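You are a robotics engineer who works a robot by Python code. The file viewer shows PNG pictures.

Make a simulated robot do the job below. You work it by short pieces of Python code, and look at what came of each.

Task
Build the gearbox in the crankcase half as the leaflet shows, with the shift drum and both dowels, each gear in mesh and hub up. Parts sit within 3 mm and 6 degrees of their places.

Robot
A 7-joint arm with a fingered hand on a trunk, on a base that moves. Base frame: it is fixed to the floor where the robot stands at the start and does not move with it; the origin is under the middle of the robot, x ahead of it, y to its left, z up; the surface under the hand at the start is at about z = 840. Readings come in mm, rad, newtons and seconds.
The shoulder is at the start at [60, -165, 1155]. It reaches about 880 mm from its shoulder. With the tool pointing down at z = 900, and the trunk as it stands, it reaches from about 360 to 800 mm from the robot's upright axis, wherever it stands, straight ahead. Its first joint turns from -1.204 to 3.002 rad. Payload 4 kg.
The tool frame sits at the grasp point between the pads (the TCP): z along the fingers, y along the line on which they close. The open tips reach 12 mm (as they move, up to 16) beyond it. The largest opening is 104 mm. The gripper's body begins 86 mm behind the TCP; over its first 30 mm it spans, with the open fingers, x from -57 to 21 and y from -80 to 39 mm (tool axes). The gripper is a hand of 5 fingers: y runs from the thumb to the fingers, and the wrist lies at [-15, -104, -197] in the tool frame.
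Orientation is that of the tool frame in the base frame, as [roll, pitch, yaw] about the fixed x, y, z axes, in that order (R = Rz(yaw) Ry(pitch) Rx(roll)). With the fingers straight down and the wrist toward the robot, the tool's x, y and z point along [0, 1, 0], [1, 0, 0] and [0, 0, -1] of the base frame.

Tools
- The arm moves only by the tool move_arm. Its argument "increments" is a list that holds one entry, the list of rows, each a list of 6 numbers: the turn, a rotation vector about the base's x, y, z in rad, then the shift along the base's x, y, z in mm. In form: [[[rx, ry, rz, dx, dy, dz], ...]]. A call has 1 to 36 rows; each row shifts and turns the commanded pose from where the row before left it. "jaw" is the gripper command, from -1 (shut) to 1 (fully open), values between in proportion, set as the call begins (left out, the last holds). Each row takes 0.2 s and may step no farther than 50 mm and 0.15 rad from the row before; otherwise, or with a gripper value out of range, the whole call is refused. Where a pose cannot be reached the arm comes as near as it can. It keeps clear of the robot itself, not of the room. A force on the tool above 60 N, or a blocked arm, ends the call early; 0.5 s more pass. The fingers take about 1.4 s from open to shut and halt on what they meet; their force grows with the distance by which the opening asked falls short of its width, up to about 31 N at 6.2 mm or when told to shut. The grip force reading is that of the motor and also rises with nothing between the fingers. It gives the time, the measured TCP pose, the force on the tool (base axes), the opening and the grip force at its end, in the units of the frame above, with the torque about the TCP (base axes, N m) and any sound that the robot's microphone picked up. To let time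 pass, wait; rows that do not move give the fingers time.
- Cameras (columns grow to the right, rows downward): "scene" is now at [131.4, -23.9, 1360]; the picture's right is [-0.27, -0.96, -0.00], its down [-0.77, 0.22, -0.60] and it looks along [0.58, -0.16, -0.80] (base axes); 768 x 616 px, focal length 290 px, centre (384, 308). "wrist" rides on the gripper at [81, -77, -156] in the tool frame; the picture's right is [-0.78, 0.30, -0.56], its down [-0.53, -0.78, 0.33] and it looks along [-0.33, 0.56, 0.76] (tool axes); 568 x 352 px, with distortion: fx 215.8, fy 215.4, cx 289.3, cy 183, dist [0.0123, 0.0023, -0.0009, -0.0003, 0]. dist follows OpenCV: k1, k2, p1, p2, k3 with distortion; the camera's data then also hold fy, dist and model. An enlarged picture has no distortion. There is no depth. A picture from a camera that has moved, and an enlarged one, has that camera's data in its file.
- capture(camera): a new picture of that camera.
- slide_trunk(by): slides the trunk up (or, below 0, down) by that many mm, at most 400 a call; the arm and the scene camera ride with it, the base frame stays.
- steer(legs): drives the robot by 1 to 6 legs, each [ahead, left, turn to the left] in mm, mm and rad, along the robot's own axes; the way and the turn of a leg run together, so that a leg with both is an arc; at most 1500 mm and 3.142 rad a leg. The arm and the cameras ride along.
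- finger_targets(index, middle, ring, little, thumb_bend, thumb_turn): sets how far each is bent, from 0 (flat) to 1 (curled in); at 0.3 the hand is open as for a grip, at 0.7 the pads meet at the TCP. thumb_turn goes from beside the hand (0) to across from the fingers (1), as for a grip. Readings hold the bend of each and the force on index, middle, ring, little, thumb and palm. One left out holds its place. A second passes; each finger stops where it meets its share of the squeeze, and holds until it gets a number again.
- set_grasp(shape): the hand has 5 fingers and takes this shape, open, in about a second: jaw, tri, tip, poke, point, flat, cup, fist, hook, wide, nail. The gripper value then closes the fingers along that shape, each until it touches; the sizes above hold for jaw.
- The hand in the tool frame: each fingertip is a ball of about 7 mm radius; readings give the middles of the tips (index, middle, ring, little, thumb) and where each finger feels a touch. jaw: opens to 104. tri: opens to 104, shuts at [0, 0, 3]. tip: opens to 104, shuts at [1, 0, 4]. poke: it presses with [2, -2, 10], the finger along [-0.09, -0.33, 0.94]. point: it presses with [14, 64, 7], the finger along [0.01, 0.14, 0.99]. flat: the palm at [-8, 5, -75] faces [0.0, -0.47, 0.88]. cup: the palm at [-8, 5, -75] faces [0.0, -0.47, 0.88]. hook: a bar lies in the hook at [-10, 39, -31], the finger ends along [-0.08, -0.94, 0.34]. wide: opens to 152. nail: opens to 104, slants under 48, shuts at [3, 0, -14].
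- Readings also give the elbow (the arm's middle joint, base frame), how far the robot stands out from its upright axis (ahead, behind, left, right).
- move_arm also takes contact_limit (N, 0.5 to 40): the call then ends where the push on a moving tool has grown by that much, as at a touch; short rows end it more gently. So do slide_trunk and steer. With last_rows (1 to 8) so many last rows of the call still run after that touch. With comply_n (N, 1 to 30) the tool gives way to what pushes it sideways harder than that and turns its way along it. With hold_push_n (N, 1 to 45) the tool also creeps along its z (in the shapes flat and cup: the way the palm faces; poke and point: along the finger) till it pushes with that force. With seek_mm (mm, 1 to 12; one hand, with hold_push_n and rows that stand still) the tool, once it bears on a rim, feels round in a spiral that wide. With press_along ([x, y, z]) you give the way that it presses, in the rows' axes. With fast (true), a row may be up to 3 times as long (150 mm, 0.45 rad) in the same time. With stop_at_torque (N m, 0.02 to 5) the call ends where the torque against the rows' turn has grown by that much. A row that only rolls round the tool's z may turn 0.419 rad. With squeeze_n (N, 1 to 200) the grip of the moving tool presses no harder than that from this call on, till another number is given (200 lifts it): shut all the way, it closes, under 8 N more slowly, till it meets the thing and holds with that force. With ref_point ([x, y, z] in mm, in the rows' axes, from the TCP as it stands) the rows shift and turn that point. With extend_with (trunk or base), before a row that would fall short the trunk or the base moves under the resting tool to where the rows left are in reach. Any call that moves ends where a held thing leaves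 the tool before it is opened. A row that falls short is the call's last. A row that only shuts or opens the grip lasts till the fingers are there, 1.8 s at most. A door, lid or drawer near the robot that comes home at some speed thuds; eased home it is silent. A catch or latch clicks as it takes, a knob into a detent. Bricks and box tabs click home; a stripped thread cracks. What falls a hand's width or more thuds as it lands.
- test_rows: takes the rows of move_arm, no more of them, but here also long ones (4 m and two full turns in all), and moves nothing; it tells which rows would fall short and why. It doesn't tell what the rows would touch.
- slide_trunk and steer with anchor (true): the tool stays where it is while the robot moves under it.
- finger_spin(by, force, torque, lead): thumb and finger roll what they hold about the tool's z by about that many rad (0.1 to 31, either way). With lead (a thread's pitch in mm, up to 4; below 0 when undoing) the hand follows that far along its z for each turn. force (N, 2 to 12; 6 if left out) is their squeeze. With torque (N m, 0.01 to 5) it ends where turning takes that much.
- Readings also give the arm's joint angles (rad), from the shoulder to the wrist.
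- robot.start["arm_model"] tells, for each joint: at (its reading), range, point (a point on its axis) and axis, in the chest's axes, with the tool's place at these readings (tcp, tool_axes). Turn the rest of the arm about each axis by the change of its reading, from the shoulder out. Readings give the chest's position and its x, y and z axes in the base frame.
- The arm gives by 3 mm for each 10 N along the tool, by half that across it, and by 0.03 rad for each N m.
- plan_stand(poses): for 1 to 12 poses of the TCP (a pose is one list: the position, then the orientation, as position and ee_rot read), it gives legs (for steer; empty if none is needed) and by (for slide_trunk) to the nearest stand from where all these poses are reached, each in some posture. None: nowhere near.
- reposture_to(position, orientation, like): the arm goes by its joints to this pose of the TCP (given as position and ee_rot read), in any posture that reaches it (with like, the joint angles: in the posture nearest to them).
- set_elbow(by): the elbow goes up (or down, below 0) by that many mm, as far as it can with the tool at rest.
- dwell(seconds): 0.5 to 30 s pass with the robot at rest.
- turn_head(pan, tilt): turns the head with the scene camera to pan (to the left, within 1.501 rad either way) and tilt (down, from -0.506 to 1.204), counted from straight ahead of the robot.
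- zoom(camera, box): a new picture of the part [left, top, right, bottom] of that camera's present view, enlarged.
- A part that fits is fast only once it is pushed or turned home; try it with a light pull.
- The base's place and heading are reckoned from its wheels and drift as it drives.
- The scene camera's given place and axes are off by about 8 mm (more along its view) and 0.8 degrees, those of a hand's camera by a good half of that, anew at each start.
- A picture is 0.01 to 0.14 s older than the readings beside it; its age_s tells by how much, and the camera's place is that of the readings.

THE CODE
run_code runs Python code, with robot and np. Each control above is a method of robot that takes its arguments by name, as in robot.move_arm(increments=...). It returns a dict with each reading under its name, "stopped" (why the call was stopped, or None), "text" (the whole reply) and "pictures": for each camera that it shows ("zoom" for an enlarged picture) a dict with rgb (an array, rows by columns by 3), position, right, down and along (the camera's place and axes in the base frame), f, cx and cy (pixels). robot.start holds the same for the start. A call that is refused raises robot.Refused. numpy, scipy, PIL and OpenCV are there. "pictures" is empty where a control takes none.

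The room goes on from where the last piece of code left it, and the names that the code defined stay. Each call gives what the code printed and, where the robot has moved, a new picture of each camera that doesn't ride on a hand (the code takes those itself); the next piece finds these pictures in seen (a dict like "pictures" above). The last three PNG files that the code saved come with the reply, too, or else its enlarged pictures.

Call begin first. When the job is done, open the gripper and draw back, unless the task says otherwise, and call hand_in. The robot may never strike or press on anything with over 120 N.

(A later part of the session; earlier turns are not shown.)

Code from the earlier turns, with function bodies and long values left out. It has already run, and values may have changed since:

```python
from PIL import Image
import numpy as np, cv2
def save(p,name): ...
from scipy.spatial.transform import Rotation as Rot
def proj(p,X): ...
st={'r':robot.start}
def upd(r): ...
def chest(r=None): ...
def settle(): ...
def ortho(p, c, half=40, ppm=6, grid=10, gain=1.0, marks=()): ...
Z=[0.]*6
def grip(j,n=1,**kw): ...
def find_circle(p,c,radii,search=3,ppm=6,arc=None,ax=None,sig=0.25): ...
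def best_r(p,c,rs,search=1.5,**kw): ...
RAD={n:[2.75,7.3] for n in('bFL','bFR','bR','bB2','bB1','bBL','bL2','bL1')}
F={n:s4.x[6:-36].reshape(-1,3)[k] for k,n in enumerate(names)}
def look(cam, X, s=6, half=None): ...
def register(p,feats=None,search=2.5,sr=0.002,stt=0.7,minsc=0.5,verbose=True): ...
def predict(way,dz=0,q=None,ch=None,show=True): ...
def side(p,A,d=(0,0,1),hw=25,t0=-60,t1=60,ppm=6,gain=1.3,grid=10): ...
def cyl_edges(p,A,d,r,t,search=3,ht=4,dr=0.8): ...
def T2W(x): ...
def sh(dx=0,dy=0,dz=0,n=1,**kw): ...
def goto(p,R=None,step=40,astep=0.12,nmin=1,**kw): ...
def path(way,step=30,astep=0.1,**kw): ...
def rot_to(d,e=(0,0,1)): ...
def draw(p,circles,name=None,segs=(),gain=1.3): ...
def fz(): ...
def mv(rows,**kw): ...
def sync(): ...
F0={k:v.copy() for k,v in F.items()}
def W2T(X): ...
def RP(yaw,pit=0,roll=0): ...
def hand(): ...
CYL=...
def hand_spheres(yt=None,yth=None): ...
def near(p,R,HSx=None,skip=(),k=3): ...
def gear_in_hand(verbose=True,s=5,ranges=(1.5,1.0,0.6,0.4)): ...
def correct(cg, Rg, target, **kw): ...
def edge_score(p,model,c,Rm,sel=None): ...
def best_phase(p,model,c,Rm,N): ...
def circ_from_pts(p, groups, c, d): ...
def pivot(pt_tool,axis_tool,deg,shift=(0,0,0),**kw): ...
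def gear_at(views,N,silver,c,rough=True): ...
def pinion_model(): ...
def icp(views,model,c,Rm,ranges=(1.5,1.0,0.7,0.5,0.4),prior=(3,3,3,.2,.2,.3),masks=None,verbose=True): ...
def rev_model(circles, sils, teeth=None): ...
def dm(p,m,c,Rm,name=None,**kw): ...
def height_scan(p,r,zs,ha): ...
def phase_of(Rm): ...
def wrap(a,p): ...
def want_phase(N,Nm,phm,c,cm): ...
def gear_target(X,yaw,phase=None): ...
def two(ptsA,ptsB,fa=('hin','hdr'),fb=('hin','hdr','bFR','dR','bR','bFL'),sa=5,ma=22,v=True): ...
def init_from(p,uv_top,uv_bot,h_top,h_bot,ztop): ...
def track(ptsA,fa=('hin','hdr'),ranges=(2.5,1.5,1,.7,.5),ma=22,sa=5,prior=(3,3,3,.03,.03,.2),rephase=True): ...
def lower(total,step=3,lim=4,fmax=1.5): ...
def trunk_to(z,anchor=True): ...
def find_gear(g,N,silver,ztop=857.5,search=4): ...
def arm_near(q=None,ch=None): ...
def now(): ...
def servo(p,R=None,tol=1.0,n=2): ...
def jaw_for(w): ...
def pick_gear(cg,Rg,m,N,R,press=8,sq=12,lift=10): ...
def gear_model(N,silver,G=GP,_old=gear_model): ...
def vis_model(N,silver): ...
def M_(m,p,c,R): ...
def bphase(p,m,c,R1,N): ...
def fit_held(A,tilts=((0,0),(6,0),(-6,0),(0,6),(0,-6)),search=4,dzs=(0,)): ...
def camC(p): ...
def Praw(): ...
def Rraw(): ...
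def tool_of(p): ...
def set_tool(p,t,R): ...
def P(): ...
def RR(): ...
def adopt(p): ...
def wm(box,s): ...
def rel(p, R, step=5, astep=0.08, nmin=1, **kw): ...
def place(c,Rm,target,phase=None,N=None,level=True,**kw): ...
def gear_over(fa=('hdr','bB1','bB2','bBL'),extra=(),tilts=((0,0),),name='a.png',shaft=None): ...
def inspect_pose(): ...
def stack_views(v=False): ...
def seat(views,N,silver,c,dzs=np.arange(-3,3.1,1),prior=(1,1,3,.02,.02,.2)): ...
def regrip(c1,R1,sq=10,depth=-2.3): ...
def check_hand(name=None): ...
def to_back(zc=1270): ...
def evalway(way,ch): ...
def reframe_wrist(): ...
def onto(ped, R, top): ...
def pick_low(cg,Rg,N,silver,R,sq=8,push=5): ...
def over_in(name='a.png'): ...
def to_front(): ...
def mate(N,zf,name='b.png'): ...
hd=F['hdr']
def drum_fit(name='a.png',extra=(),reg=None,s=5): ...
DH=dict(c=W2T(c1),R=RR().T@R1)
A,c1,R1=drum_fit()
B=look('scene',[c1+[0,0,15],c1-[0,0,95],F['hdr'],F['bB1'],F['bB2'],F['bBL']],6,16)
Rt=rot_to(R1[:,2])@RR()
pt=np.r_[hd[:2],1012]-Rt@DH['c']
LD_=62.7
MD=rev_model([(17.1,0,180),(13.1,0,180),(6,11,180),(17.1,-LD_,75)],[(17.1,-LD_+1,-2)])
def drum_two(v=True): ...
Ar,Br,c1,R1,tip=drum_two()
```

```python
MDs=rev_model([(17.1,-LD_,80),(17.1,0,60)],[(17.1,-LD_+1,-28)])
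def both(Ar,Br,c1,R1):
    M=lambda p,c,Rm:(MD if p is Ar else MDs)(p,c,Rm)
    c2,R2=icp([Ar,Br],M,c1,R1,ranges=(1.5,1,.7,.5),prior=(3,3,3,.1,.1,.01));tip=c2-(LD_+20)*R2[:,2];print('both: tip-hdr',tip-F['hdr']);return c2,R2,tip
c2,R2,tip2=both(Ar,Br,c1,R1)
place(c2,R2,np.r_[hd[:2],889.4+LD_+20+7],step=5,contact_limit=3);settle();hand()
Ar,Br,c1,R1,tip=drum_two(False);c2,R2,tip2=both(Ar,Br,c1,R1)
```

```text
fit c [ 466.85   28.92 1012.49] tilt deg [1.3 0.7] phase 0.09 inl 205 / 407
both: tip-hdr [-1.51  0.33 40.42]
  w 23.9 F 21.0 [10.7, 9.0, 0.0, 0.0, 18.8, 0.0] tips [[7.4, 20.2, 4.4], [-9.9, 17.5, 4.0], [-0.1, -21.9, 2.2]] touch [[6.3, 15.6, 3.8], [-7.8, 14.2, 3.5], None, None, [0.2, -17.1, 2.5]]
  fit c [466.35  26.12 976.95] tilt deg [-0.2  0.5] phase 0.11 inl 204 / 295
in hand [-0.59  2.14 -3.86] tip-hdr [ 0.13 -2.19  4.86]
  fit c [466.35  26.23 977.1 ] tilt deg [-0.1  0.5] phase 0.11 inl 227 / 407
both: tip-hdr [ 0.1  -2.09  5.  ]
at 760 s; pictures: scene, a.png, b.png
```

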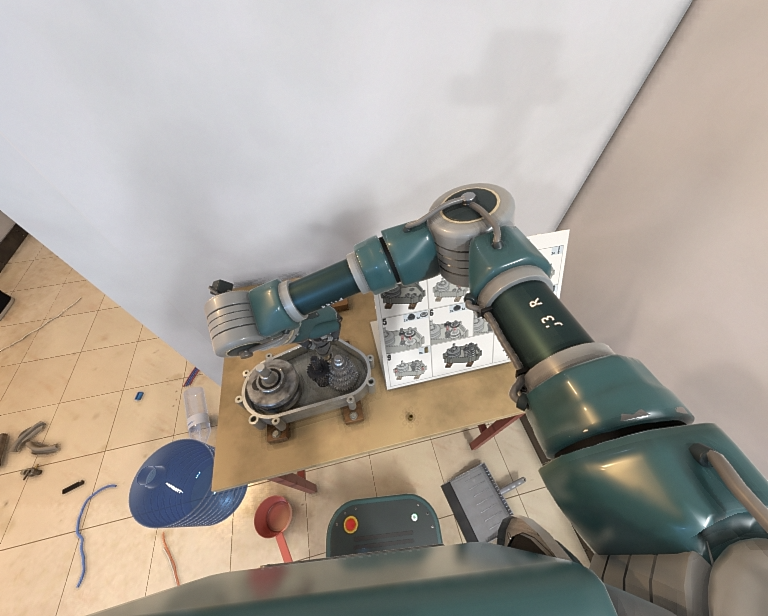

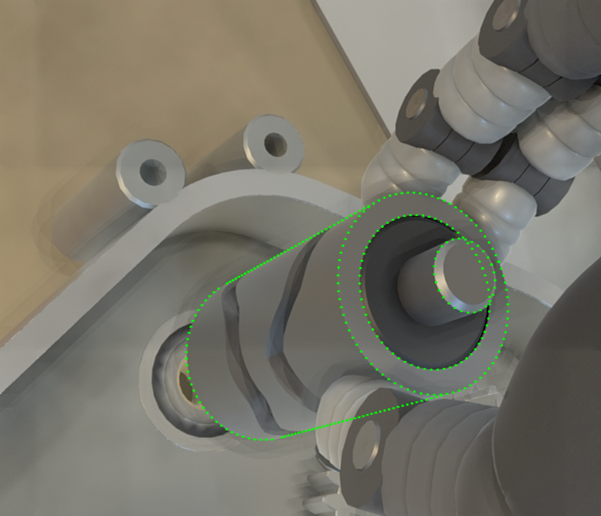

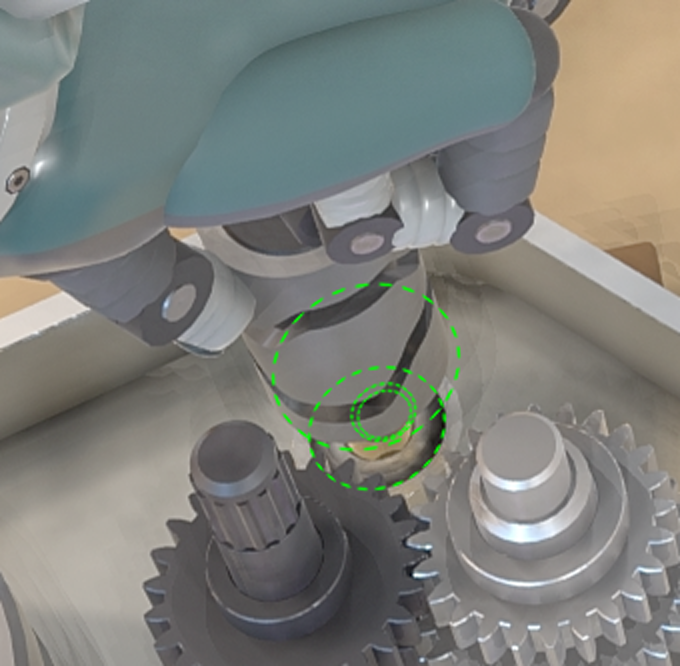

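```python
Image.fromarray(side(Br,np.r_[hd[:2],889.4],(0,0,1),hw=30,t0=-30,t1=80,ppm=7,gain=1.6)).save('b.png')
for t in(-60,-55,-50,-45,-40):
    X,n,rr,s_=cyl_edges(Br,c2,R2[:,2],17.1,t,search=3,ht=3,dr=0.3);print(t,(X-hd)@n,n.round(2),rr,round(s_,2))
Image.fromarray(side(Ar,np.r_[hd[:2],889.4],(0,0,1),hw=30,t0=-30,t1=80,ppm=7,gain=1.6)).save('a.png')
for t in(-60,-55,-50,-45,-40):
    X,n,rr,s_=cyl_edges(Ar,c2,R2[:,2],17.1,t,search=3,ht=3,dr=0.3);print(t,(X-hd)@n,n.round(2),rr,round(s_,2))
```

```text
-60 -1.774460823046912 [-0.32  0.95 -0.01] 16.8 0.56
-55 -1.2144608230469092 [-0.32  0.95 -0.01] 16.8 1.2
-50 -1.0944608230469253 [-0.32  0.95 -0.01] 16.88 2.13
-45 -1.2544608230469134 [-0.32  0.95 -0.01] 16.84 1.03
-40 -0.7744608230469248 [-0.32  0.95 -0.01] 16.88 1.06
-60 -0.09405181090808383 [ 1.   -0.04  0.  ] 17.079999999999995 0.8
-55 0.2259481890918947 [ 1.   -0.04  0.  ] 17.27999999999999 0.84
-50 0.2259481890919313 [ 1.   -0.04  0.  ] 17.35999999999999 0.43
-45 0.14594818909191293 [ 1.   -0.04  0.  ] 17.399999999999988 0.28
-40 0.1059481890918941 [ 1.   -0.04  0.  ] 17.399999999999988 0.6
at 760 s; pictures: b.png, a.png
```

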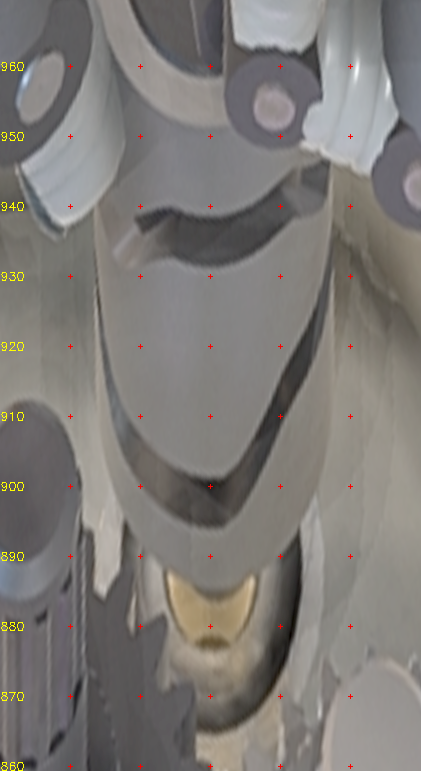

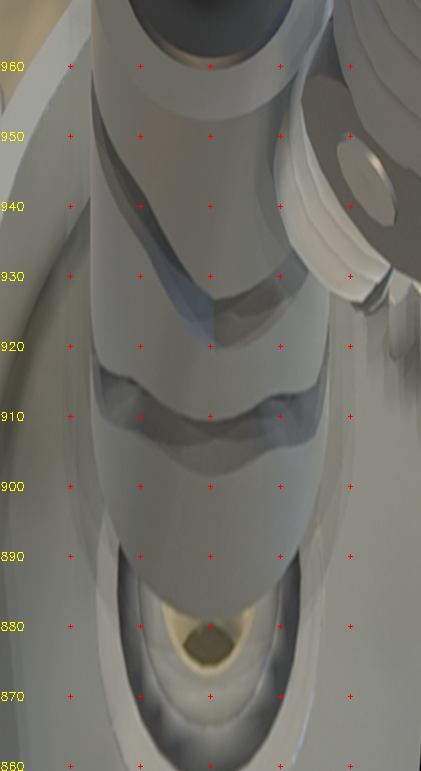

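```python
sh(-0.1,0.9,-2,2,contact_limit=3)
hit=lower(20,2,3,-0.3);hand();print(hit)
A,c1,R1=drum_fit(extra=[F['bB1'],F['bB2'],F['hdr']],reg=('bB1','bB2'));print(c1-hd)
```

```text
[464.4  28.8 970.2] [-0.09 -0.38 -2.66]
   [464.   28.4 968.4] [-0.18  0.12 -2.85]
   [465.1  28.9 967.6] [-0.2  -0.29 -2.99]
   [464.8  29.6 964.8] [ 0.3  -0.03 -2.89]
   [464.4  29.2 962.1] [ 0.17  0.16 -2.85]
   [464.3  28.8 959.9] [-0.07  0.19 -3.  ]
   [464.8  29.4 958.9] [ 0.   -0.18 -2.54]
   [463.6  28.  955.8] [ 0.17  0.12 -3.15]
   [464.2  27.7 954. ] [-0.16  0.17 -3.06]
   [464.5  29.1 952.4] [-0.74 -0.02 -2.59]
  w 23.8 F 21.1 [11.7, 11.3, 0.1, 0.0, 19.9, 0.0] tips [[8.1, 19.2, 3.9], [-8.4, 19.4, 4.4], [-1.1, -21.7, 3.0]] touch [[5.5, 15.8, 4.6], [-7.1, 14.2, 4.0], None, None, [-1.4, -17.5, 3.0]]
False
  fit c [466.85  27.22 955.26] tilt deg [-0.1  1. ] phase 0.14 inl 196 / 295
  in hand [-0.55  1.88 -4.05] [1.3 0.4]
[ 0.4  -0.37 65.86]
at 772 s; pictures: scene, a.png
```

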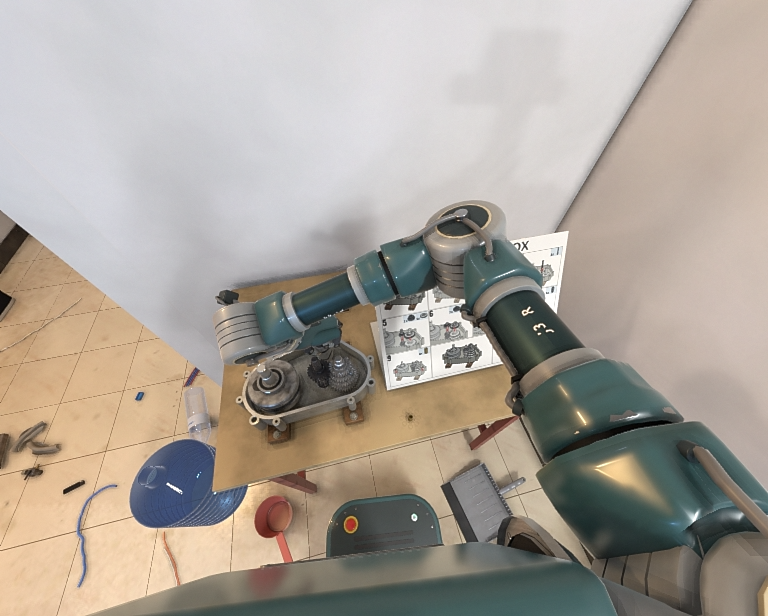

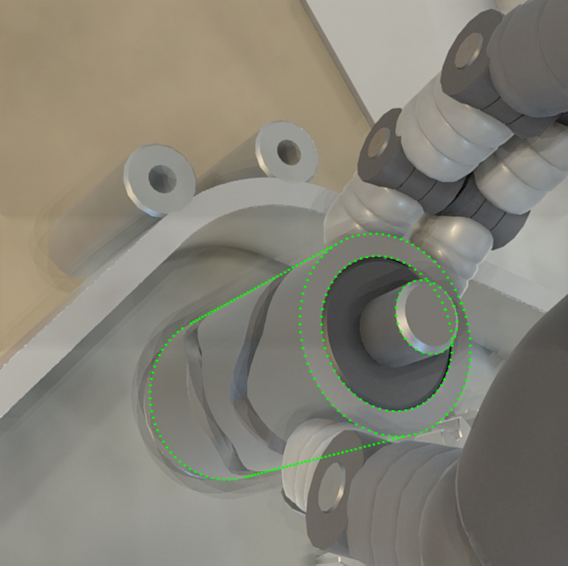

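```python
hit=lower(9,1.5,5,1.5);hand();print(hit)
A,c1,R1=drum_fit(extra=[F['bB1'],F['bB2'],F['hdr']],reg=('bB1','bB2'));print(c1-hd)
```

```text
[464.   28.2 951.3] [-0.61 -0.08 -3.06]
   [463.7  29.5 948.9] [-0.91 -0.87 -3.47]
   [464.4  28.2 948.5] [-0.62 -0.78 -2.53]
   [464.4  28.2 946.4] [-0.5  -1.39 -0.98]
   [464.2  27.8 946.1] [-0.26 -0.5   2.76]
  w 24.1 F 21.2 [10.7, 9.5, 0.0, 0.0, 19.4, 0.0] tips [[9.1, 19.0, 3.8], [-9.1, 17.7, 4.2], [0.0, -21.7, 3.3]] touch [[8.2, 14.9, 3.0], [-7.7, 14.2, 4.1], None, None, [0.0, -17.4, 3.2]]
True
  fit c [467.08  26.84 949.37] tilt deg [-0.   0.9] phase 0.13 inl 187 / 295
  in hand [ 0.03  2.04 -4.18] [1.4 0.6]
[ 0.63 -0.74 59.97]
at 778 s; pictures: scene, a.png
```

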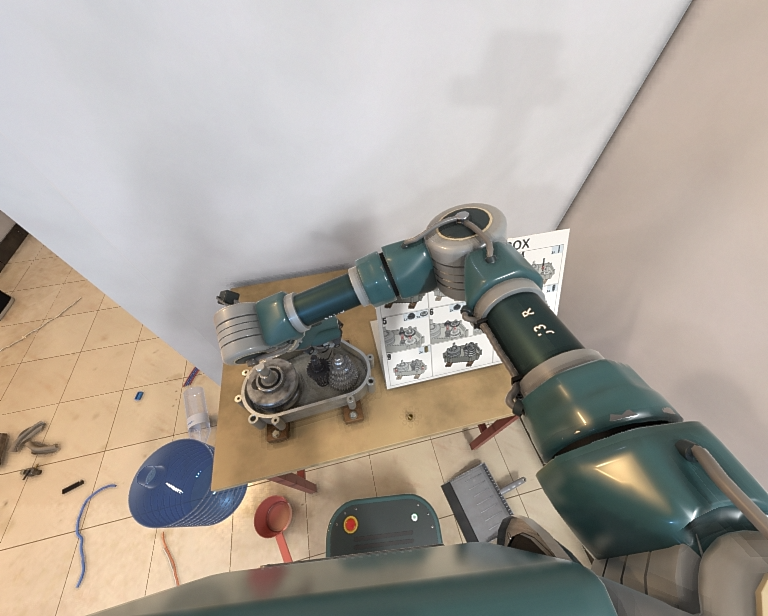

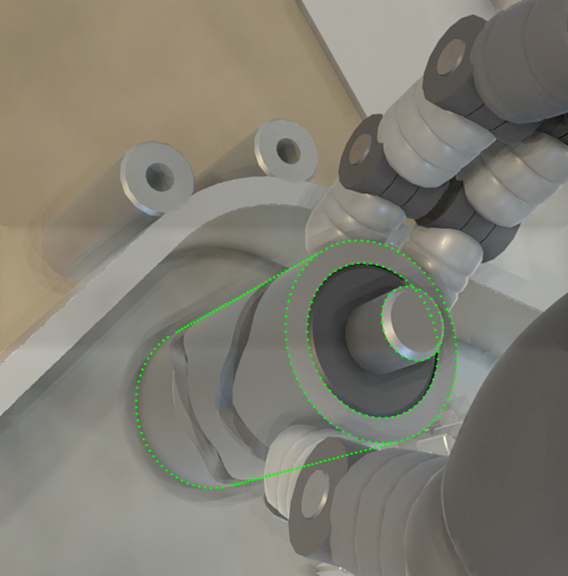

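```python
grip(jaw_for(42));hand(); sh(0,0,30,6,contact_limit=4); sh(0,0,85,6); sync();goto([470,90,1075],RP(-10));settle();now()
A=look('wrist',[hd+[0,0,75],hd,F['hin'],F['bB1'],F['bB2'],F['bBL'],F['hout']+[0,0,90]],6,18);Ar=register(A,('bB1','bB2','bBL'),minsc=0.55,verbose=False)
B=look('scene',[F['hdr']+[0,0,110],F['hin'],F['bR'],F['bFR'],F['dR'],F['bBL'],F['bFL']],6,10);Br=register(B,('bFR','dR','bR','bFL','bBL','bB1'),minsc=0.47,verbose=False)
Mt=rev_model([(17.1,0,180),(13.1,0,180),(6,11,180)],[(17.1,-25,-2)])
c1,R1=icp([Ar,Br],Mt,hd+[0,0,60.5],np.eye(3),prior=(3,3,3,.05,.05,.01));print(c1-hd)
dm(Ar,Mt,c1,R1,'a.png',gain=1.6);dm(Br,Mt,c1,R1,'b.png',gain=1.3)
CYL['drum']=(F0['hdr'][0],F0['hdr'][1],17.1,950.5);CYL['drumpin']=(F0['hdr'][0],F0['hdr'][1],6,962)
```

```text
w 41.8 F 0.0 [0.0, 0.0, 0.0, 0.1, 0.0, 0.0] tips [[9.1, 28.1, 4.1], [-8.6, 27.9, 4.1], [-0.2, -29.6, 3.5]] touch [None, None, None, None, None]
q [1.855, -0.012, -1.801, 1.84, -1.948, 1.557, -1.093] elbow [402.4, -213.2, 1361.7] clear [131. 254.] [(215, 'cshaft'), (229, 'in')]
  fit c [466.46  27.52 952.1 ] tilt deg [0.7 0.4] phase -0.0 inl 265 / 424
[ 0.01 -0.07 62.7 ]
at 786 s; pictures: scene, a.png, b.png
```

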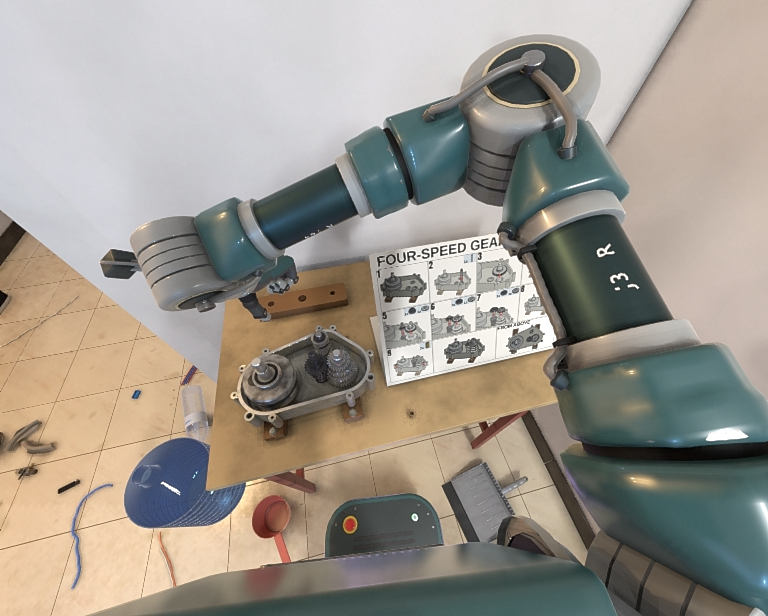

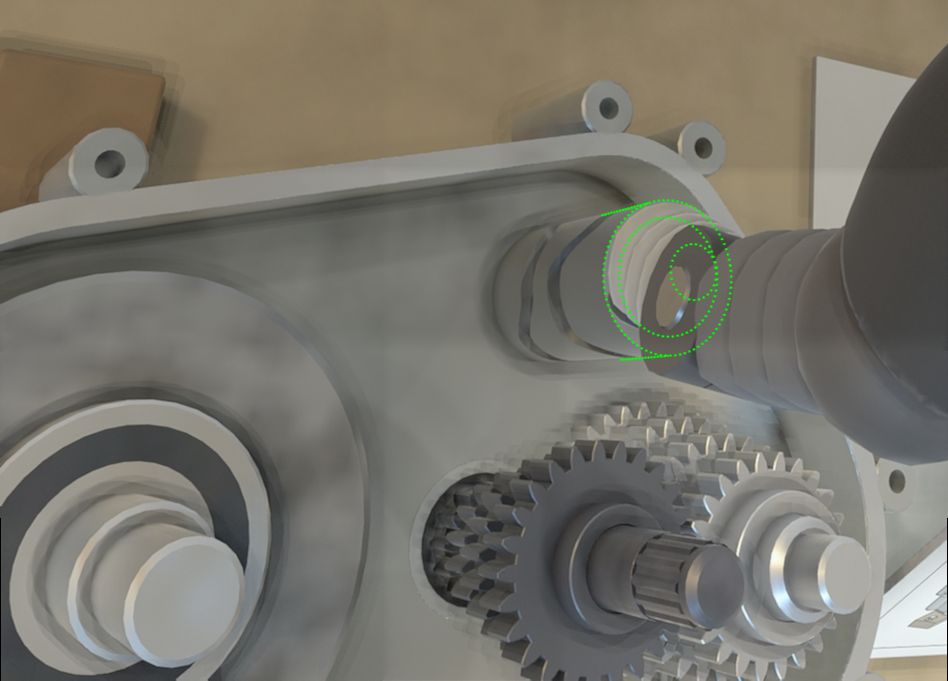

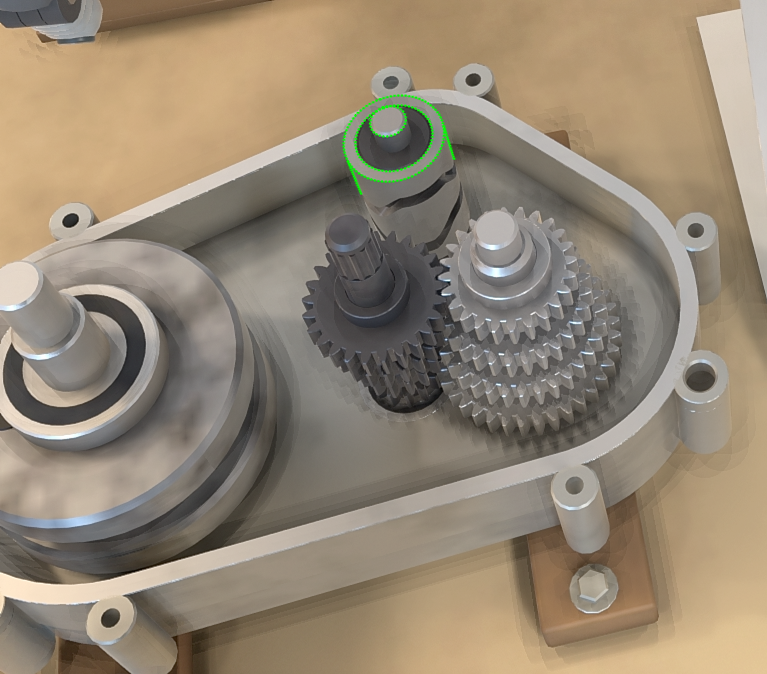

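```python
sync();goto([520,40,1085],RP(0));x,y,h=st['r']['robot x, y, heading']
r=upd(robot.steer(legs=[[-115-x,-66-y,-h]]));sync();print(r['stopped'],r['robot x, y, heading'],P())
upd(robot.turn_head(pan=0.0,tilt=0.9));sync()
goto([435,0,1085],RP(0));settle();reframe_wrist();now()
upd(robot.set_grasp(shape='tip'))
for w in(40,24,16,10):
    grip(jaw_for(w));mv([Z]*2);print(w,st['r']['grip_width'],st['r']['fingertips'])
A=look('wrist',[T2W([0,0,0])],5,45);save(A,'a.png')
B=look('scene',[T2W([0,0,0]),T2W([0,0,-80])],6,30);save(B,'b.png')
```

```text
None [-119.0, -66.1, 0.003] [ 380.5   44.1 1083.7]
frame [ 2.43 -0.02 -2.34] n 6 res [0.2 0.3 0.5 0.4 0.3 0.2]
q [1.855, 0.318, -1.857, 1.792, -2.016, 1.278, -1.552] elbow [259.2, -321.1, 1357.2] clear [ 85. 301.] [(246, 'in'), (262, 'cshaft')]
40 39.3 [[-0.4, 27.2, 3.7], [-7.7, -4.0, -47.6], [-25.5, -7.1, -54.8], [-36.6, -8.0, -62.9], [0.1, -28.2, 2.2]]
24 22.2 [[0.0, 19.0, 3.1], [-8.3, -3.6, -47.3], [-25.8, -6.5, -55.7], [-36.6, -8.0, -62.9], [0.1, -19.3, 3.1]]
16 14.5 [[0.7, 14.7, 4.2], [-8.7, -3.1, -47.7], [-25.8, -6.5, -55.7], [-37.2, -7.9, -61.6], [-0.1, -16.8, 2.9]]
10 7.9 [[1.5, 11.8, 3.3], [-8.5, -4.5, -46.3], [-25.7, -7.4, -55.2], [-37.2, -7.9, -61.6], [-0.1, -13.5, 2.9]]
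at 801 s; pictures: scene, a.png, b.png
```

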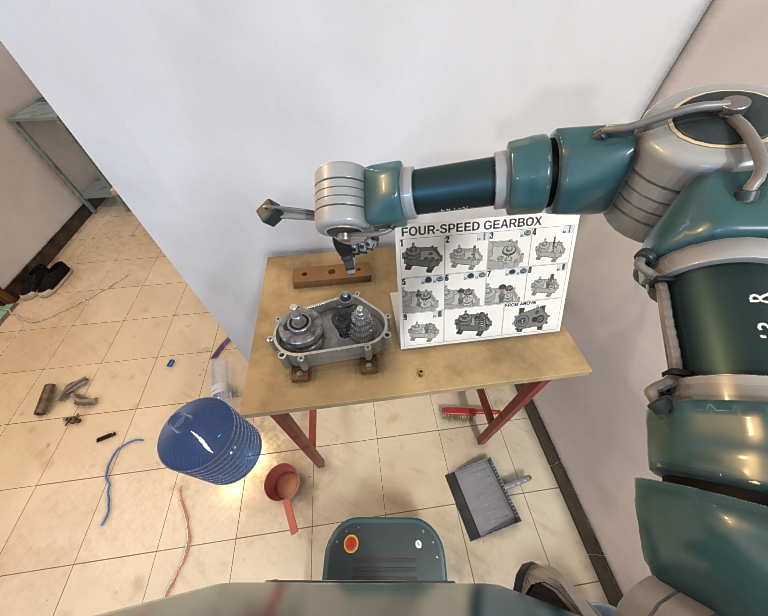

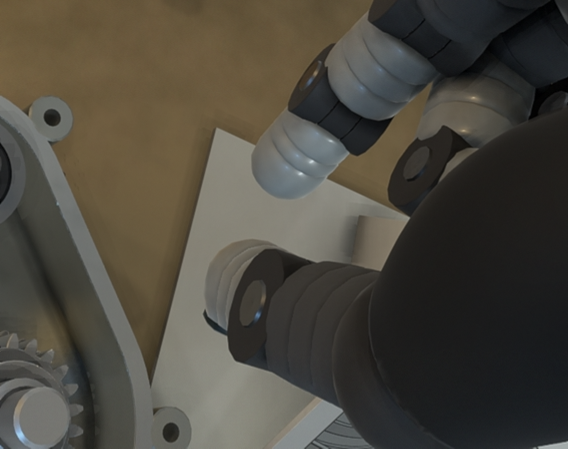

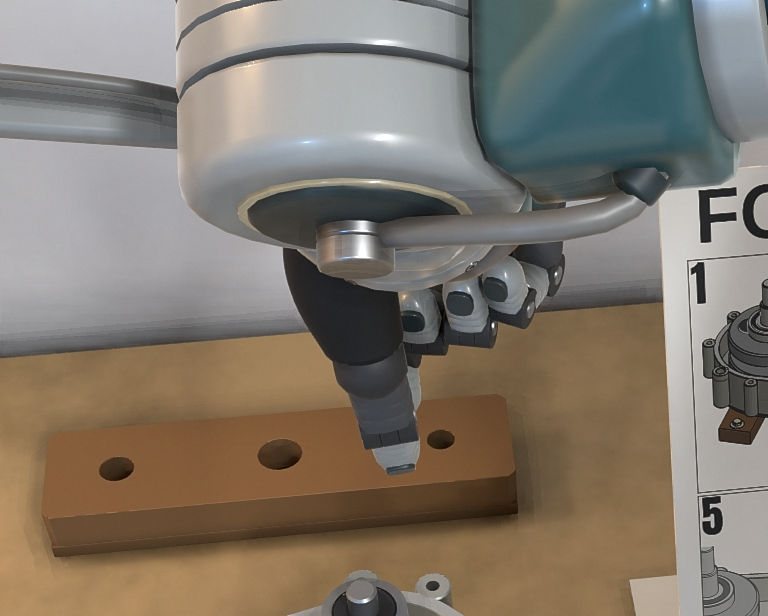

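```python
def tip_spheres(yt=18,yth=-18):
    S=[];pip=np.array([2,33+0.52*yt,-36]);tip=np.array([0.5,yt,3.6]);dip=tip+0.45*(pip-tip)+[0,1.5,0]
    S+=[[*tip,8],[*dip,9],[*pip,10.5],[4,0.5*(pip[1]+35),-58,12]]
    S+=[[-9,-4,-47,8],[-10,10,-38,9],[-11,28,-38,11],[-13,32,-58,12]]
    return np.vstack([S,hand_spheres(yt,yth)[8:]])
HT=tip_spheres()
for nm,yws in(('dL',(0,15,30,45,60,75)),('dR',(-75,-60,-45,-30,-15,0))):
    for yw in yws:
        R=RP(yw);p=np.r_[F[nm][:2],933];print(nm,yw,near(p,R,HT,skip=(nm,'rim'),k=4),evalway([(p+[0,0,120],R),(p,R)],chest()))
for yw in(-45,-30,-15,0,20):
    R=RP(yw);p=np.r_[F['dw1'][:2],857];print('dw1',yw,near(p,R,HT,k=2),evalway([(p+[0,0,150],R),(p,R)],chest()))
```

```text
dL 0 [(-2.0, 0, 'web'), (2.4, 0, 'rim'), (12.3, 2, 'cbrg'), (12.5, 20, 'cshaft')] (np.float64(0.0), 105, np.float64(0.19), 'elbow ymin', -300, 'zmin', 1269)
dL 15 [(0.9, 1, 'web'), (2.4, 0, 'rim'), (4.2, 20, 'cshaft'), (10.9, 13, 'cbrg')] (np.float64(0.0), 105, np.float64(0.27), 'elbow ymin', -304, 'zmin', 1268)
dL 30 [(1.1, 20, 'cshaft'), (2.4, 0, 'rim'), (5.7, 0, 'web'), (11.1, 13, 'cbrg')] (np.float64(0.0), 104, np.float64(0.35), 'elbow ymin', -307, 'zmin', 1262)
dL 45 [(2.8, 14, 'cshaft'), (3.4, 0, 'rim'), (10.3, 0, 'web'), (13.7, 13, 'cbrg')] (np.float64(0.0), 103, np.float64(0.42), 'elbow ymin', -311, 'zmin', 1255)
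dL 60 [(5.9, 0, 'rim'), (10.6, 14, 'cshaft'), (13.8, 8, 'bFL'), (15.0, 0, 'web')] (np.float64(0.0), 98, np.float64(0.47), 'elbow ymin', -316, 'zmin', 1251)
dL 75 [(4.0, 8, 'rim'), (10.5, 8, 'web'), (12.4, 8, 'bFL'), (15.5, 18, 'cshaft')] (np.float64(0.0), 95, np.float64(0.15), 'elbow ymin', -319, 'zmin', 1246)
dR -75 [(2.3, 8, 'rim'), (13.5, 10, 'g24'), (19.0, 11, 'h24'), (19.6, 12, 'outtip')] (np.float64(0.0), 22, np.float64(0.1), 'elbow ymin', -314, 'zmin', 1259)
dR -60 [(2.3, 8, 'rim'), (22.2, 8, 'bFR'), (22.4, 10, 'g24'), (28.7, 11, 'h24')] (np.float64(0.0), 17, np.float64(0.19), 'elbow ymin', -316, 'zmin', 1267)
dR -45 [(2.6, 8, 'rim'), (22.1, 8, 'bFR'), (26.1, 1, 'leaf'), (28.6, 0, 'bR')] (np.float64(0.0), 15, np.float64(0.29), 'elbow ymin', -318, 'zmin', 1274)
dR -30 [(4.5, 8, 'rim'), (22.3, 2, 'leaf'), (23.7, 8, 'bFR'), (25.3, 0, 'bR')] (np.float64(0.0), 15, np.float64(0.42), 'elbow ymin', -336, 'zmin', 1277)
dR -15 [(3.3, 0, 'rim'), (23.0, 2, 'leaf'), (23.3, 0, 'bR'), (26.7, 8, 'bFR')] (np.float64(0.0), 14, np.float64(0.48), 'elbow ymin', -362, 'zmin', 1277)
dR 0 [(2.4, 0, 'rim'), (22.9, 0, 'bR'), (27.5, 1, 'g24'), (29.0, 2, 'leaf')] (np.float64(0.0), 17, np.float64(0.42), 'elbow ymin', -389, 'zmin', 1274)
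dw1 -45 [(47.1, 1, 'leaf'), (65.0, 24, 'outtip')] (np.float64(0.0), 35, np.float64(0.29), 'elbow ymin', -386, 'zmin', 1227)
dw1 -30 [(42.4, 1, 'leaf'), (71.8, 19, 'dR')] (np.float64(0.0), 31, np.float64(0.25), 'elbow ymin', -409, 'zmin', 1229)
dw1 -15 [(39.0, 2, 'leaf'), (64.1, 19, 'dR')] (np.float64(0.0), 29, np.float64(0.19), 'elbow ymin', -436, 'zmin', 1229)
dw1 0 [(36.9, 2, 'leaf'), (56.8, 3, 'dR')] (np.float64(0.0), 28, np.float64(0.07), 'elbow ymin', -463, 'zmin', 1226)
dw1 20 [(37.9, 2, 'leaf'), (45.8, 3, 'dR')] (np.float64(0.0), 28, np.float64(0.03), 'elbow ymin', -493, 'zmin', 1222)
at 801 s; pictures: none, as the robot has not moved
```

```python
d1=F['dw1'].copy();R=RP(-25);sync()
path([([360,-60,1060],RP(-15)),([d1[0],d1[1],980],R),([d1[0],d1[1],885],R)],jaw=jaw_for(26));settle();now()
A1=look('wrist',[d1,d1-[0,0,18],T2W([0,0,0])],6,22);save(A1,'a.png')
print(best_r(A1,d1,np.arange(2.5,6,0.1),search=3))
Image.fromarray(ortho(A1,d1,half=15,ppm=16,grid=5,gain=1.5)).save('b.png')
```

```text
q [1.541, 0.538, -2.197, 2.136, -2.499, 1.466, -0.819] elbow [239.0, -394.1, 1251.4] clear [ 47. 437.] [(189, 'out'), (196, 'in')]
[(2.9, np.float64(0.58)), (3.6, np.float64(0.88)), (4.2, np.float64(0.75)), (5.0, np.float64(0.72))]
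at 804 s; pictures: scene, a.png, b.png
```

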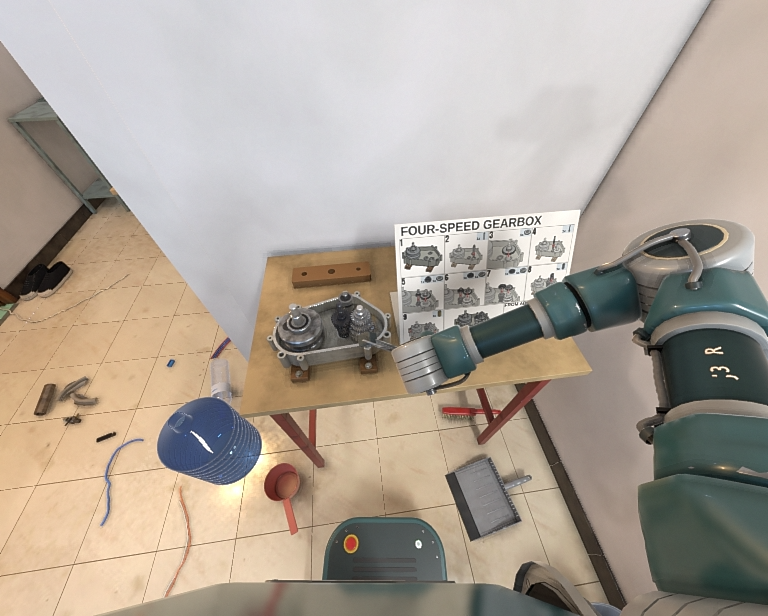

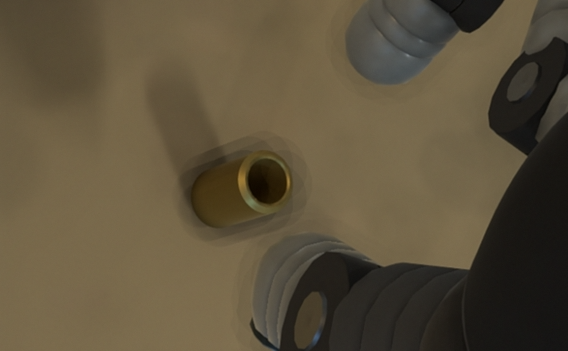

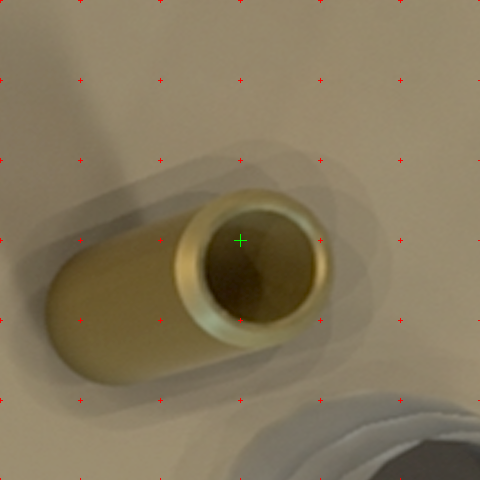

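```python
def dmodel(L,ro=4.95): return rev_model([(3.5,0,180),(ro,-0.8,180),(ro,-L+0.8,80)],[(ro,-L+1.5,-1.2)])
for L in(15,16,17,18,19,20):
    c,sc=find_circle(A1,np.r_[d1[:2],839.6+L],[3.5],4)
    cb,sb=find_circle(A1,np.r_[c[:2],840.4],[4.95],2.5,arc=(30,190))
    cc,Rc=icp([A1],dmodel(L),c,np.eye(3),ranges=(.8,.5,.4),prior=(2,2,.05,.002,.002,.01),verbose=False);print(L,c,round(sc,2),(cb-c)[:2].round(2),round(sb,2),cc,round(icp.last[3],2))
```

```text
15 [ 322.55 -152.83  854.6 ] 0.86 [-0.5   1.66] 0.83 [ 322.5  -152.85  854.61] 0.57
16 [ 322.35 -152.24  855.6 ] 0.87 [-0.3   1.06] 0.82 [ 322.34 -152.29  855.61] 0.64
17 [ 322.16 -151.66  856.6 ] 0.87 [-0.11  0.49] 0.82 [ 322.17 -151.72  856.61] 0.68
18 [ 321.96 -151.08  857.6 ] 0.87 [ 0.1  -0.08] 0.82 [ 322.02 -151.21  857.6 ] 0.89
19 [ 321.77 -150.51  858.6 ] 0.88 [ 0.28 -0.65] 0.83 [ 321.83 -150.63  858.6 ] 0.91
20 [ 321.57 -149.91  859.6 ] 0.88 [ 0.47 -1.26] 0.82 [ 321.65 -150.06  859.6 ] 0.75
at 804 s; pictures: none, as the robot has not moved
```

```python
MW=dmodel(18)
cw=np.array([322.0,-151.15,857.6]);PIN=np.array([0.5,-0.4,-0.6])
rel(cw-R@PIN,R,step=5,contact_limit=2);grip(jaw_for(18));settle();print(st['r']['fingertips'][0],st['r']['fingertips'][4],st['r']['grip_width'])
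def dowel_table(c0,name='a.png'):
    A=look('wrist',[T2W([0,0,0]),T2W([0,0,18])],6,20)
    c,sc=find_circle(A,c0,[3.5],3);c,Rc=icp([A],MW,c,np.eye(3),ranges=(.8,.5,.4),prior=(2,2,.05,.002,.002,.01));print('tool',W2T(c),'sc',round(sc,2));im=dm(A,MW,c,Rc,None,gain=1.5)
    if name: Image.fromarray(im).save(name)
    return A,c
A2,c=dowel_table(cw)
```

```text
[-0.6, 16.8, 4.6] [0.4, -16.9, 3.0] 17.8
  fit c [ 323.97 -152.12  857.6 ] tilt deg [0.  0.1] phase -0.0 inl 56 / 74
tool [-0.7   0.62 -0.36] sc 0.87
at 807 s; pictures: scene, a.png
```

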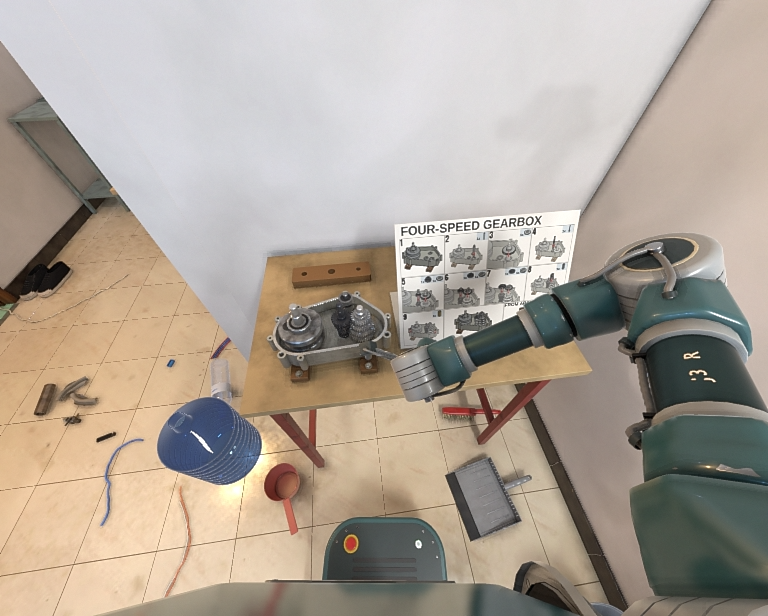

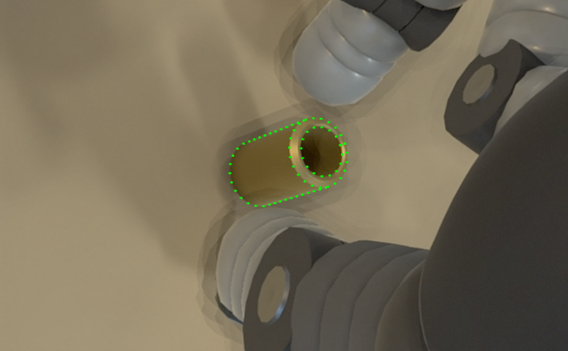

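```python
d=RR()@np.array([-0.8,0.2,0.3]);sh(*d,2);settle()
A2,c=dowel_table(c,None)
grip(jaw_for(13));r=mv([Z]*6,jaw=-1,squeeze_n=5);hand()
WH=dict(c=W2T(c),R=RR().T)
def dowel_fit(name='a.png',A=None,pz=1.0,tilts=((0,0),(6,0),(-6,0),(0,6),(0,-6))):
    A=A or look('wrist',[T2W([0,0,0]),T2W([0,0,18])],6,20);out=[]
    c0,sc=find_circle(A,T2W(WH['c']),[3.5],2.5)
    for tx,ty in tilts:
        R1=Rot.from_rotvec(np.radians([tx,ty,0])).as_matrix()@RR()@WH['R']
        c,R1=icp([A],MW,c0,R1,ranges=(1,.7,.5,.4),prior=(2,2,pz,.2,.2,.01),verbose=False);out.append((edge_score(A,MW(A,c,R1),c,R1),icp.last[3],c,R1))
    s,inl,c,R1=max(out,key=lambda o:o[0]);WH.update(c=W2T(c),R=RR().T@R1)
    print('  dowel in hand',WH['c'],'tilt(tool)',np.degrees(WH['R'][:2,2]).round(1),'| world',c,np.degrees(R1[:2,2]).round(1),'sc',round(float(s),2),round(inl,2))
    if name: dm(A,MW,c,R1,name,gain=1.5)
    return A,c,R1
A,c1,R1=dowel_fit('b.png')
sh(0,0,7,4);hand();A,c1,R1=dowel_fit('a.png')
```

```text
fit c [ 323.19 -151.07  857.6 ] tilt deg [0.  0.4] phase -0.0 inl 56 / 74
tool [ 0.51 -0.09 -1.11] sc 0.87
  w 12.1 F 3.9 [1.9, 0.1, 0.0, 0.0, 2.0, 0.0] tips [[1.2, 9.7, 3.3], [-9.2, -2.8, -53.3], [0.5, -12.6, 1.8]] touch [[0.9, 5.0, 2.7], None, None, None, [1.8, -4.9, 1.4]]
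  dowel in hand [ 1.16  0.96 -1.22] tilt(tool) [0.5 1. ] | world [ 324.42 -150.94  857.76] [1.1 0.4] sc 0.71 0.69
  w 9.0 F 4.8 [4.0, 0.0, 0.0, 0.0, 4.0, 0.0] tips [[0.7, 9.5, 3.9], [-8.0, -2.8, -56.3], [0.3, -10.2, 1.9]] touch [[0.5, 4.3, 2.7], None, None, None, [0.8, -4.2, 3.2]]
  dowel in hand [0.41 1.35 0.29] tilt(tool) [0.8 3.2] | world [ 323.65 -152.42  862.77] [ 3.2 -0.3] sc 0.69 0.65
at 813 s; pictures: scene, b.png, a.png
```

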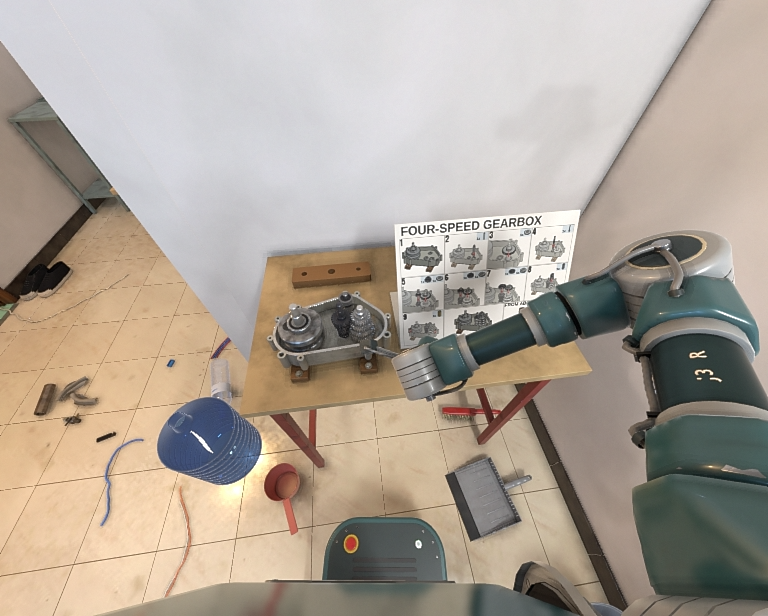

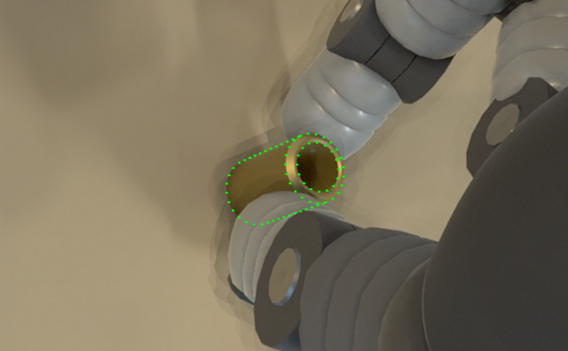

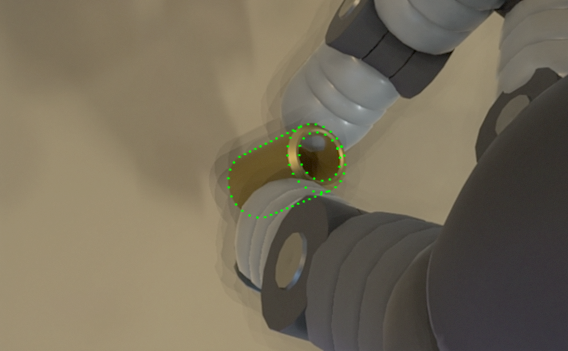

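```python
WH['c']=np.array([1.0,0.9,-1.0])
for i in range(4):
    upd(robot.dwell(seconds=7));hand();WH['c'][2]=-1.0;A,c1,R1=dowel_fit('a.png',pz=0.05)
```

```text
w 5.9 F 5.0 [4.1, 0.0, 0.1, 0.0, 4.1, 0.0] tips [[0.7, 9.5, 3.9], [-7.9, -2.0, -56.4], [0.1, -11.1, 3.1]] touch [[0.6, 3.5, 3.5], None, None, None, [0.5, -4.4, 3.0]]
  dowel in hand [ 1.35  0.23 -1.  ] tilt(tool) [1.5 1.2] | world [ 323.21 -151.09  863.96] [1.7 1.2] sc 0.65 0.65
  w 8.1 F 4.7 [4.5, 0.1, 0.0, 0.0, 4.4, 0.1] tips [[0.8, 9.8, 4.1], [-7.9, -2.0, -56.4], [-0.2, -10.4, 1.3]] touch [[1.6, 4.5, 3.7], None, None, None, [0.9, -5.1, 3.1]]
  dowel in hand [ 1.15  1.08 -0.99] tilt(tool) [1.2 4.9] | world [ 323.9  -151.64  863.95] [ 5.  -0.6] sc 0.69 0.64
  w 5.9 F 5.2 [4.2, 0.0, 0.0, 0.0, 4.3, 0.0] tips [[0.8, 8.7, 4.5], [-7.9, -2.0, -56.4], [0.5, -10.8, 2.5]] touch [[0.5, 5.4, 4.2], None, None, None, [1.6, -4.2, 2.5]]
  dowel in hand [ 1.39  0.41 -1.  ] tilt(tool) [1.6 2.7] | world [ 323.4  -151.14  863.96] [3.1 0.6] sc 0.67 0.64
  w 5.9 F 5.2 [4.3, 0.0, 0.0, 0.1, 4.3, 0.0] tips [[0.8, 8.7, 4.5], [-7.9, -2.0, -56.4], [0.5, -10.8, 2.5]] touch [[1.0, 5.2, 4.0], None, None, None, [1.5, -5.1, 3.1]]
  dowel in hand [ 1.4   0.41 -0.99] tilt(tool) [1.6 2.6] | world [ 323.39 -151.12  863.95] [3.  0.7] sc 0.67 0.65
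at 841 s; pictures: scene, a.png
```

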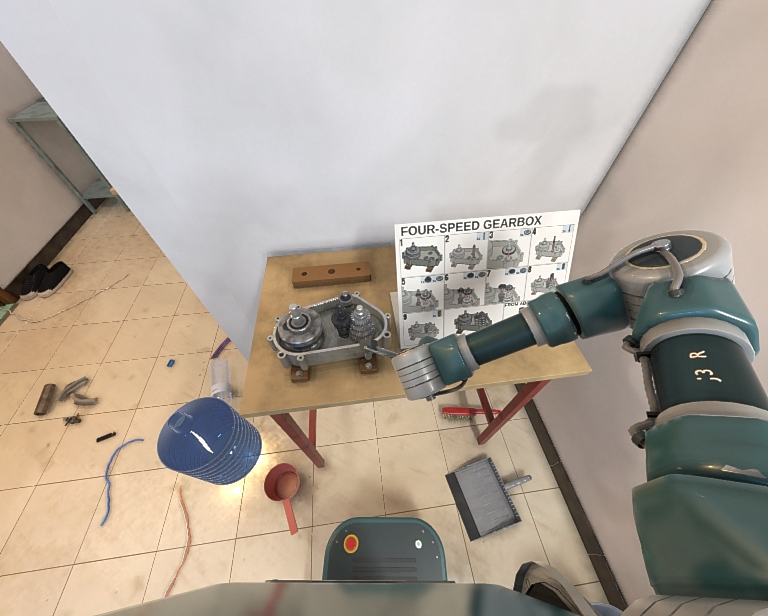

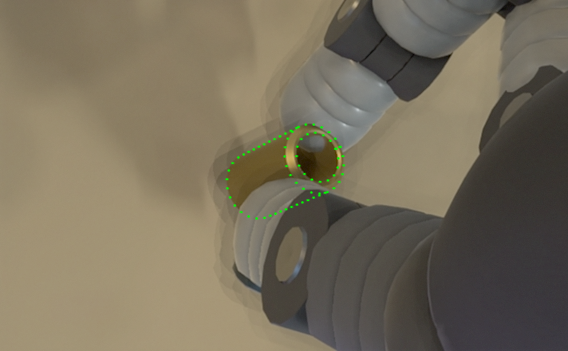

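```python
dl=F['dL'].copy();Rt=RP(64);Rt=rot_to(Rt@WH['R'][:,2])@Rt
pt=np.r_[dl[:2],919+18+22]-Rt@WH['c']
print([near(pt+[0,0,z],Rt,tip_spheres(12,-12),skip=('dL','rim'),k=2) for z in(60,30,0,-22,-28)])
way=[([325,-140,960],RP(-22)),([330,-40,1040],RP(5)),([328,100,1045],RP(45)),(pt+[0,0,75],Rt),(pt,Rt)]
predict(way)
sync();r=path(way,step=22,astep=0.08);settle();hand();now()
A=look('wrist',[T2W([0,0,0]),dl,F['bL1'],F['bFL']],6,18);save(A,'b.png')
print(find_circle(A,dl,RAD['dL'],3),dl,best_r(A,dl,np.arange(4,10,0.1),search=3))
_,c1,R1=dowel_fit('a.png',A=A,pz=0.05)
```

```text
[[(51.1, 14, 'cshaft'), (68.6, 8, 'cbrg')], [(24.3, 14, 'cshaft'), (42.1, 8, 'web')], [(9.4, 16, 'cshaft'), (17.5, 8, 'web')], [(6.4, 8, 'rim'), (9.3, 16, 'cshaft')], [(1.4, 8, 'rim'), (9.3, 16, 'cshaft')]]
  to [ 325 -140  960] err 0.0 q [ 1.7   0.58 -2.11  2.24 -2.35  1.49 -0.93] elbow [ 234. -404. 1296.] min clear leaf,wall [ 45. 429.]
  to [ 330  -40 1040] err 0.0 q [ 1.86  0.45 -1.97  2.2  -2.18  1.3  -1.32] elbow [ 244. -364. 1350.] min clear leaf,wall [ 82. 407.]
  to [ 328  100 1045] err 0.0 q [ 1.83  0.22 -1.91  1.93 -2.05  0.87 -1.95] elbow [ 267. -287. 1349.] min clear leaf,wall [130. 390.]
  to [ 332.1   156.92 1032.95] err 0.0 q [ 1.78  0.12 -1.92  1.73 -1.85  0.62 -2.42] elbow [ 274. -255. 1331.] min clear leaf,wall [222. 376.]
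  to [332.1  156.92 957.95] err 0.0 q [ 1.63  0.09 -2.    1.68 -2.06  0.56 -2.33] elbow [ 280. -246. 1280.] min clear leaf,wall [214. 376.]
  w 6.6 F 4.7 [4.2, 0.0, 0.0, 0.0, 4.2, 0.1] tips [[0.8, 8.7, 4.5], [-7.9, -2.0, -56.4], [0.5, -10.8, 2.5]] touch [[0.2, 3.8, 4.0], None, None, None, [-0.6, -5.5, 3.8]]
q [1.627, 0.094, -1.995, 1.684, -2.075, 0.56, -2.316] elbow [282.2, -245.1, 1282.4] clear [216. 377.] [(130, 'cshaft'), (130, 'in')]
(array([330.53, 159.04, 918.82]), 0.5366749167442322) [331.03 157.85 918.82] [(4.4, np.float64(0.66)), (5.1, np.float64(0.79)), (5.9, np.float64(0.69)), (7.4, np.float64(0.47)), (7.9, np.float64(0.42)), (9.5, np.float64(0.58))]
  dowel in hand [ 1.32  0.46 -0.99] tilt(tool) [1.6 3.4] | world [330.79 158.56 960.65] [0.6 0.5] sc 0.66 0.58
at 848 s; pictures: scene, b.png, a.png
```

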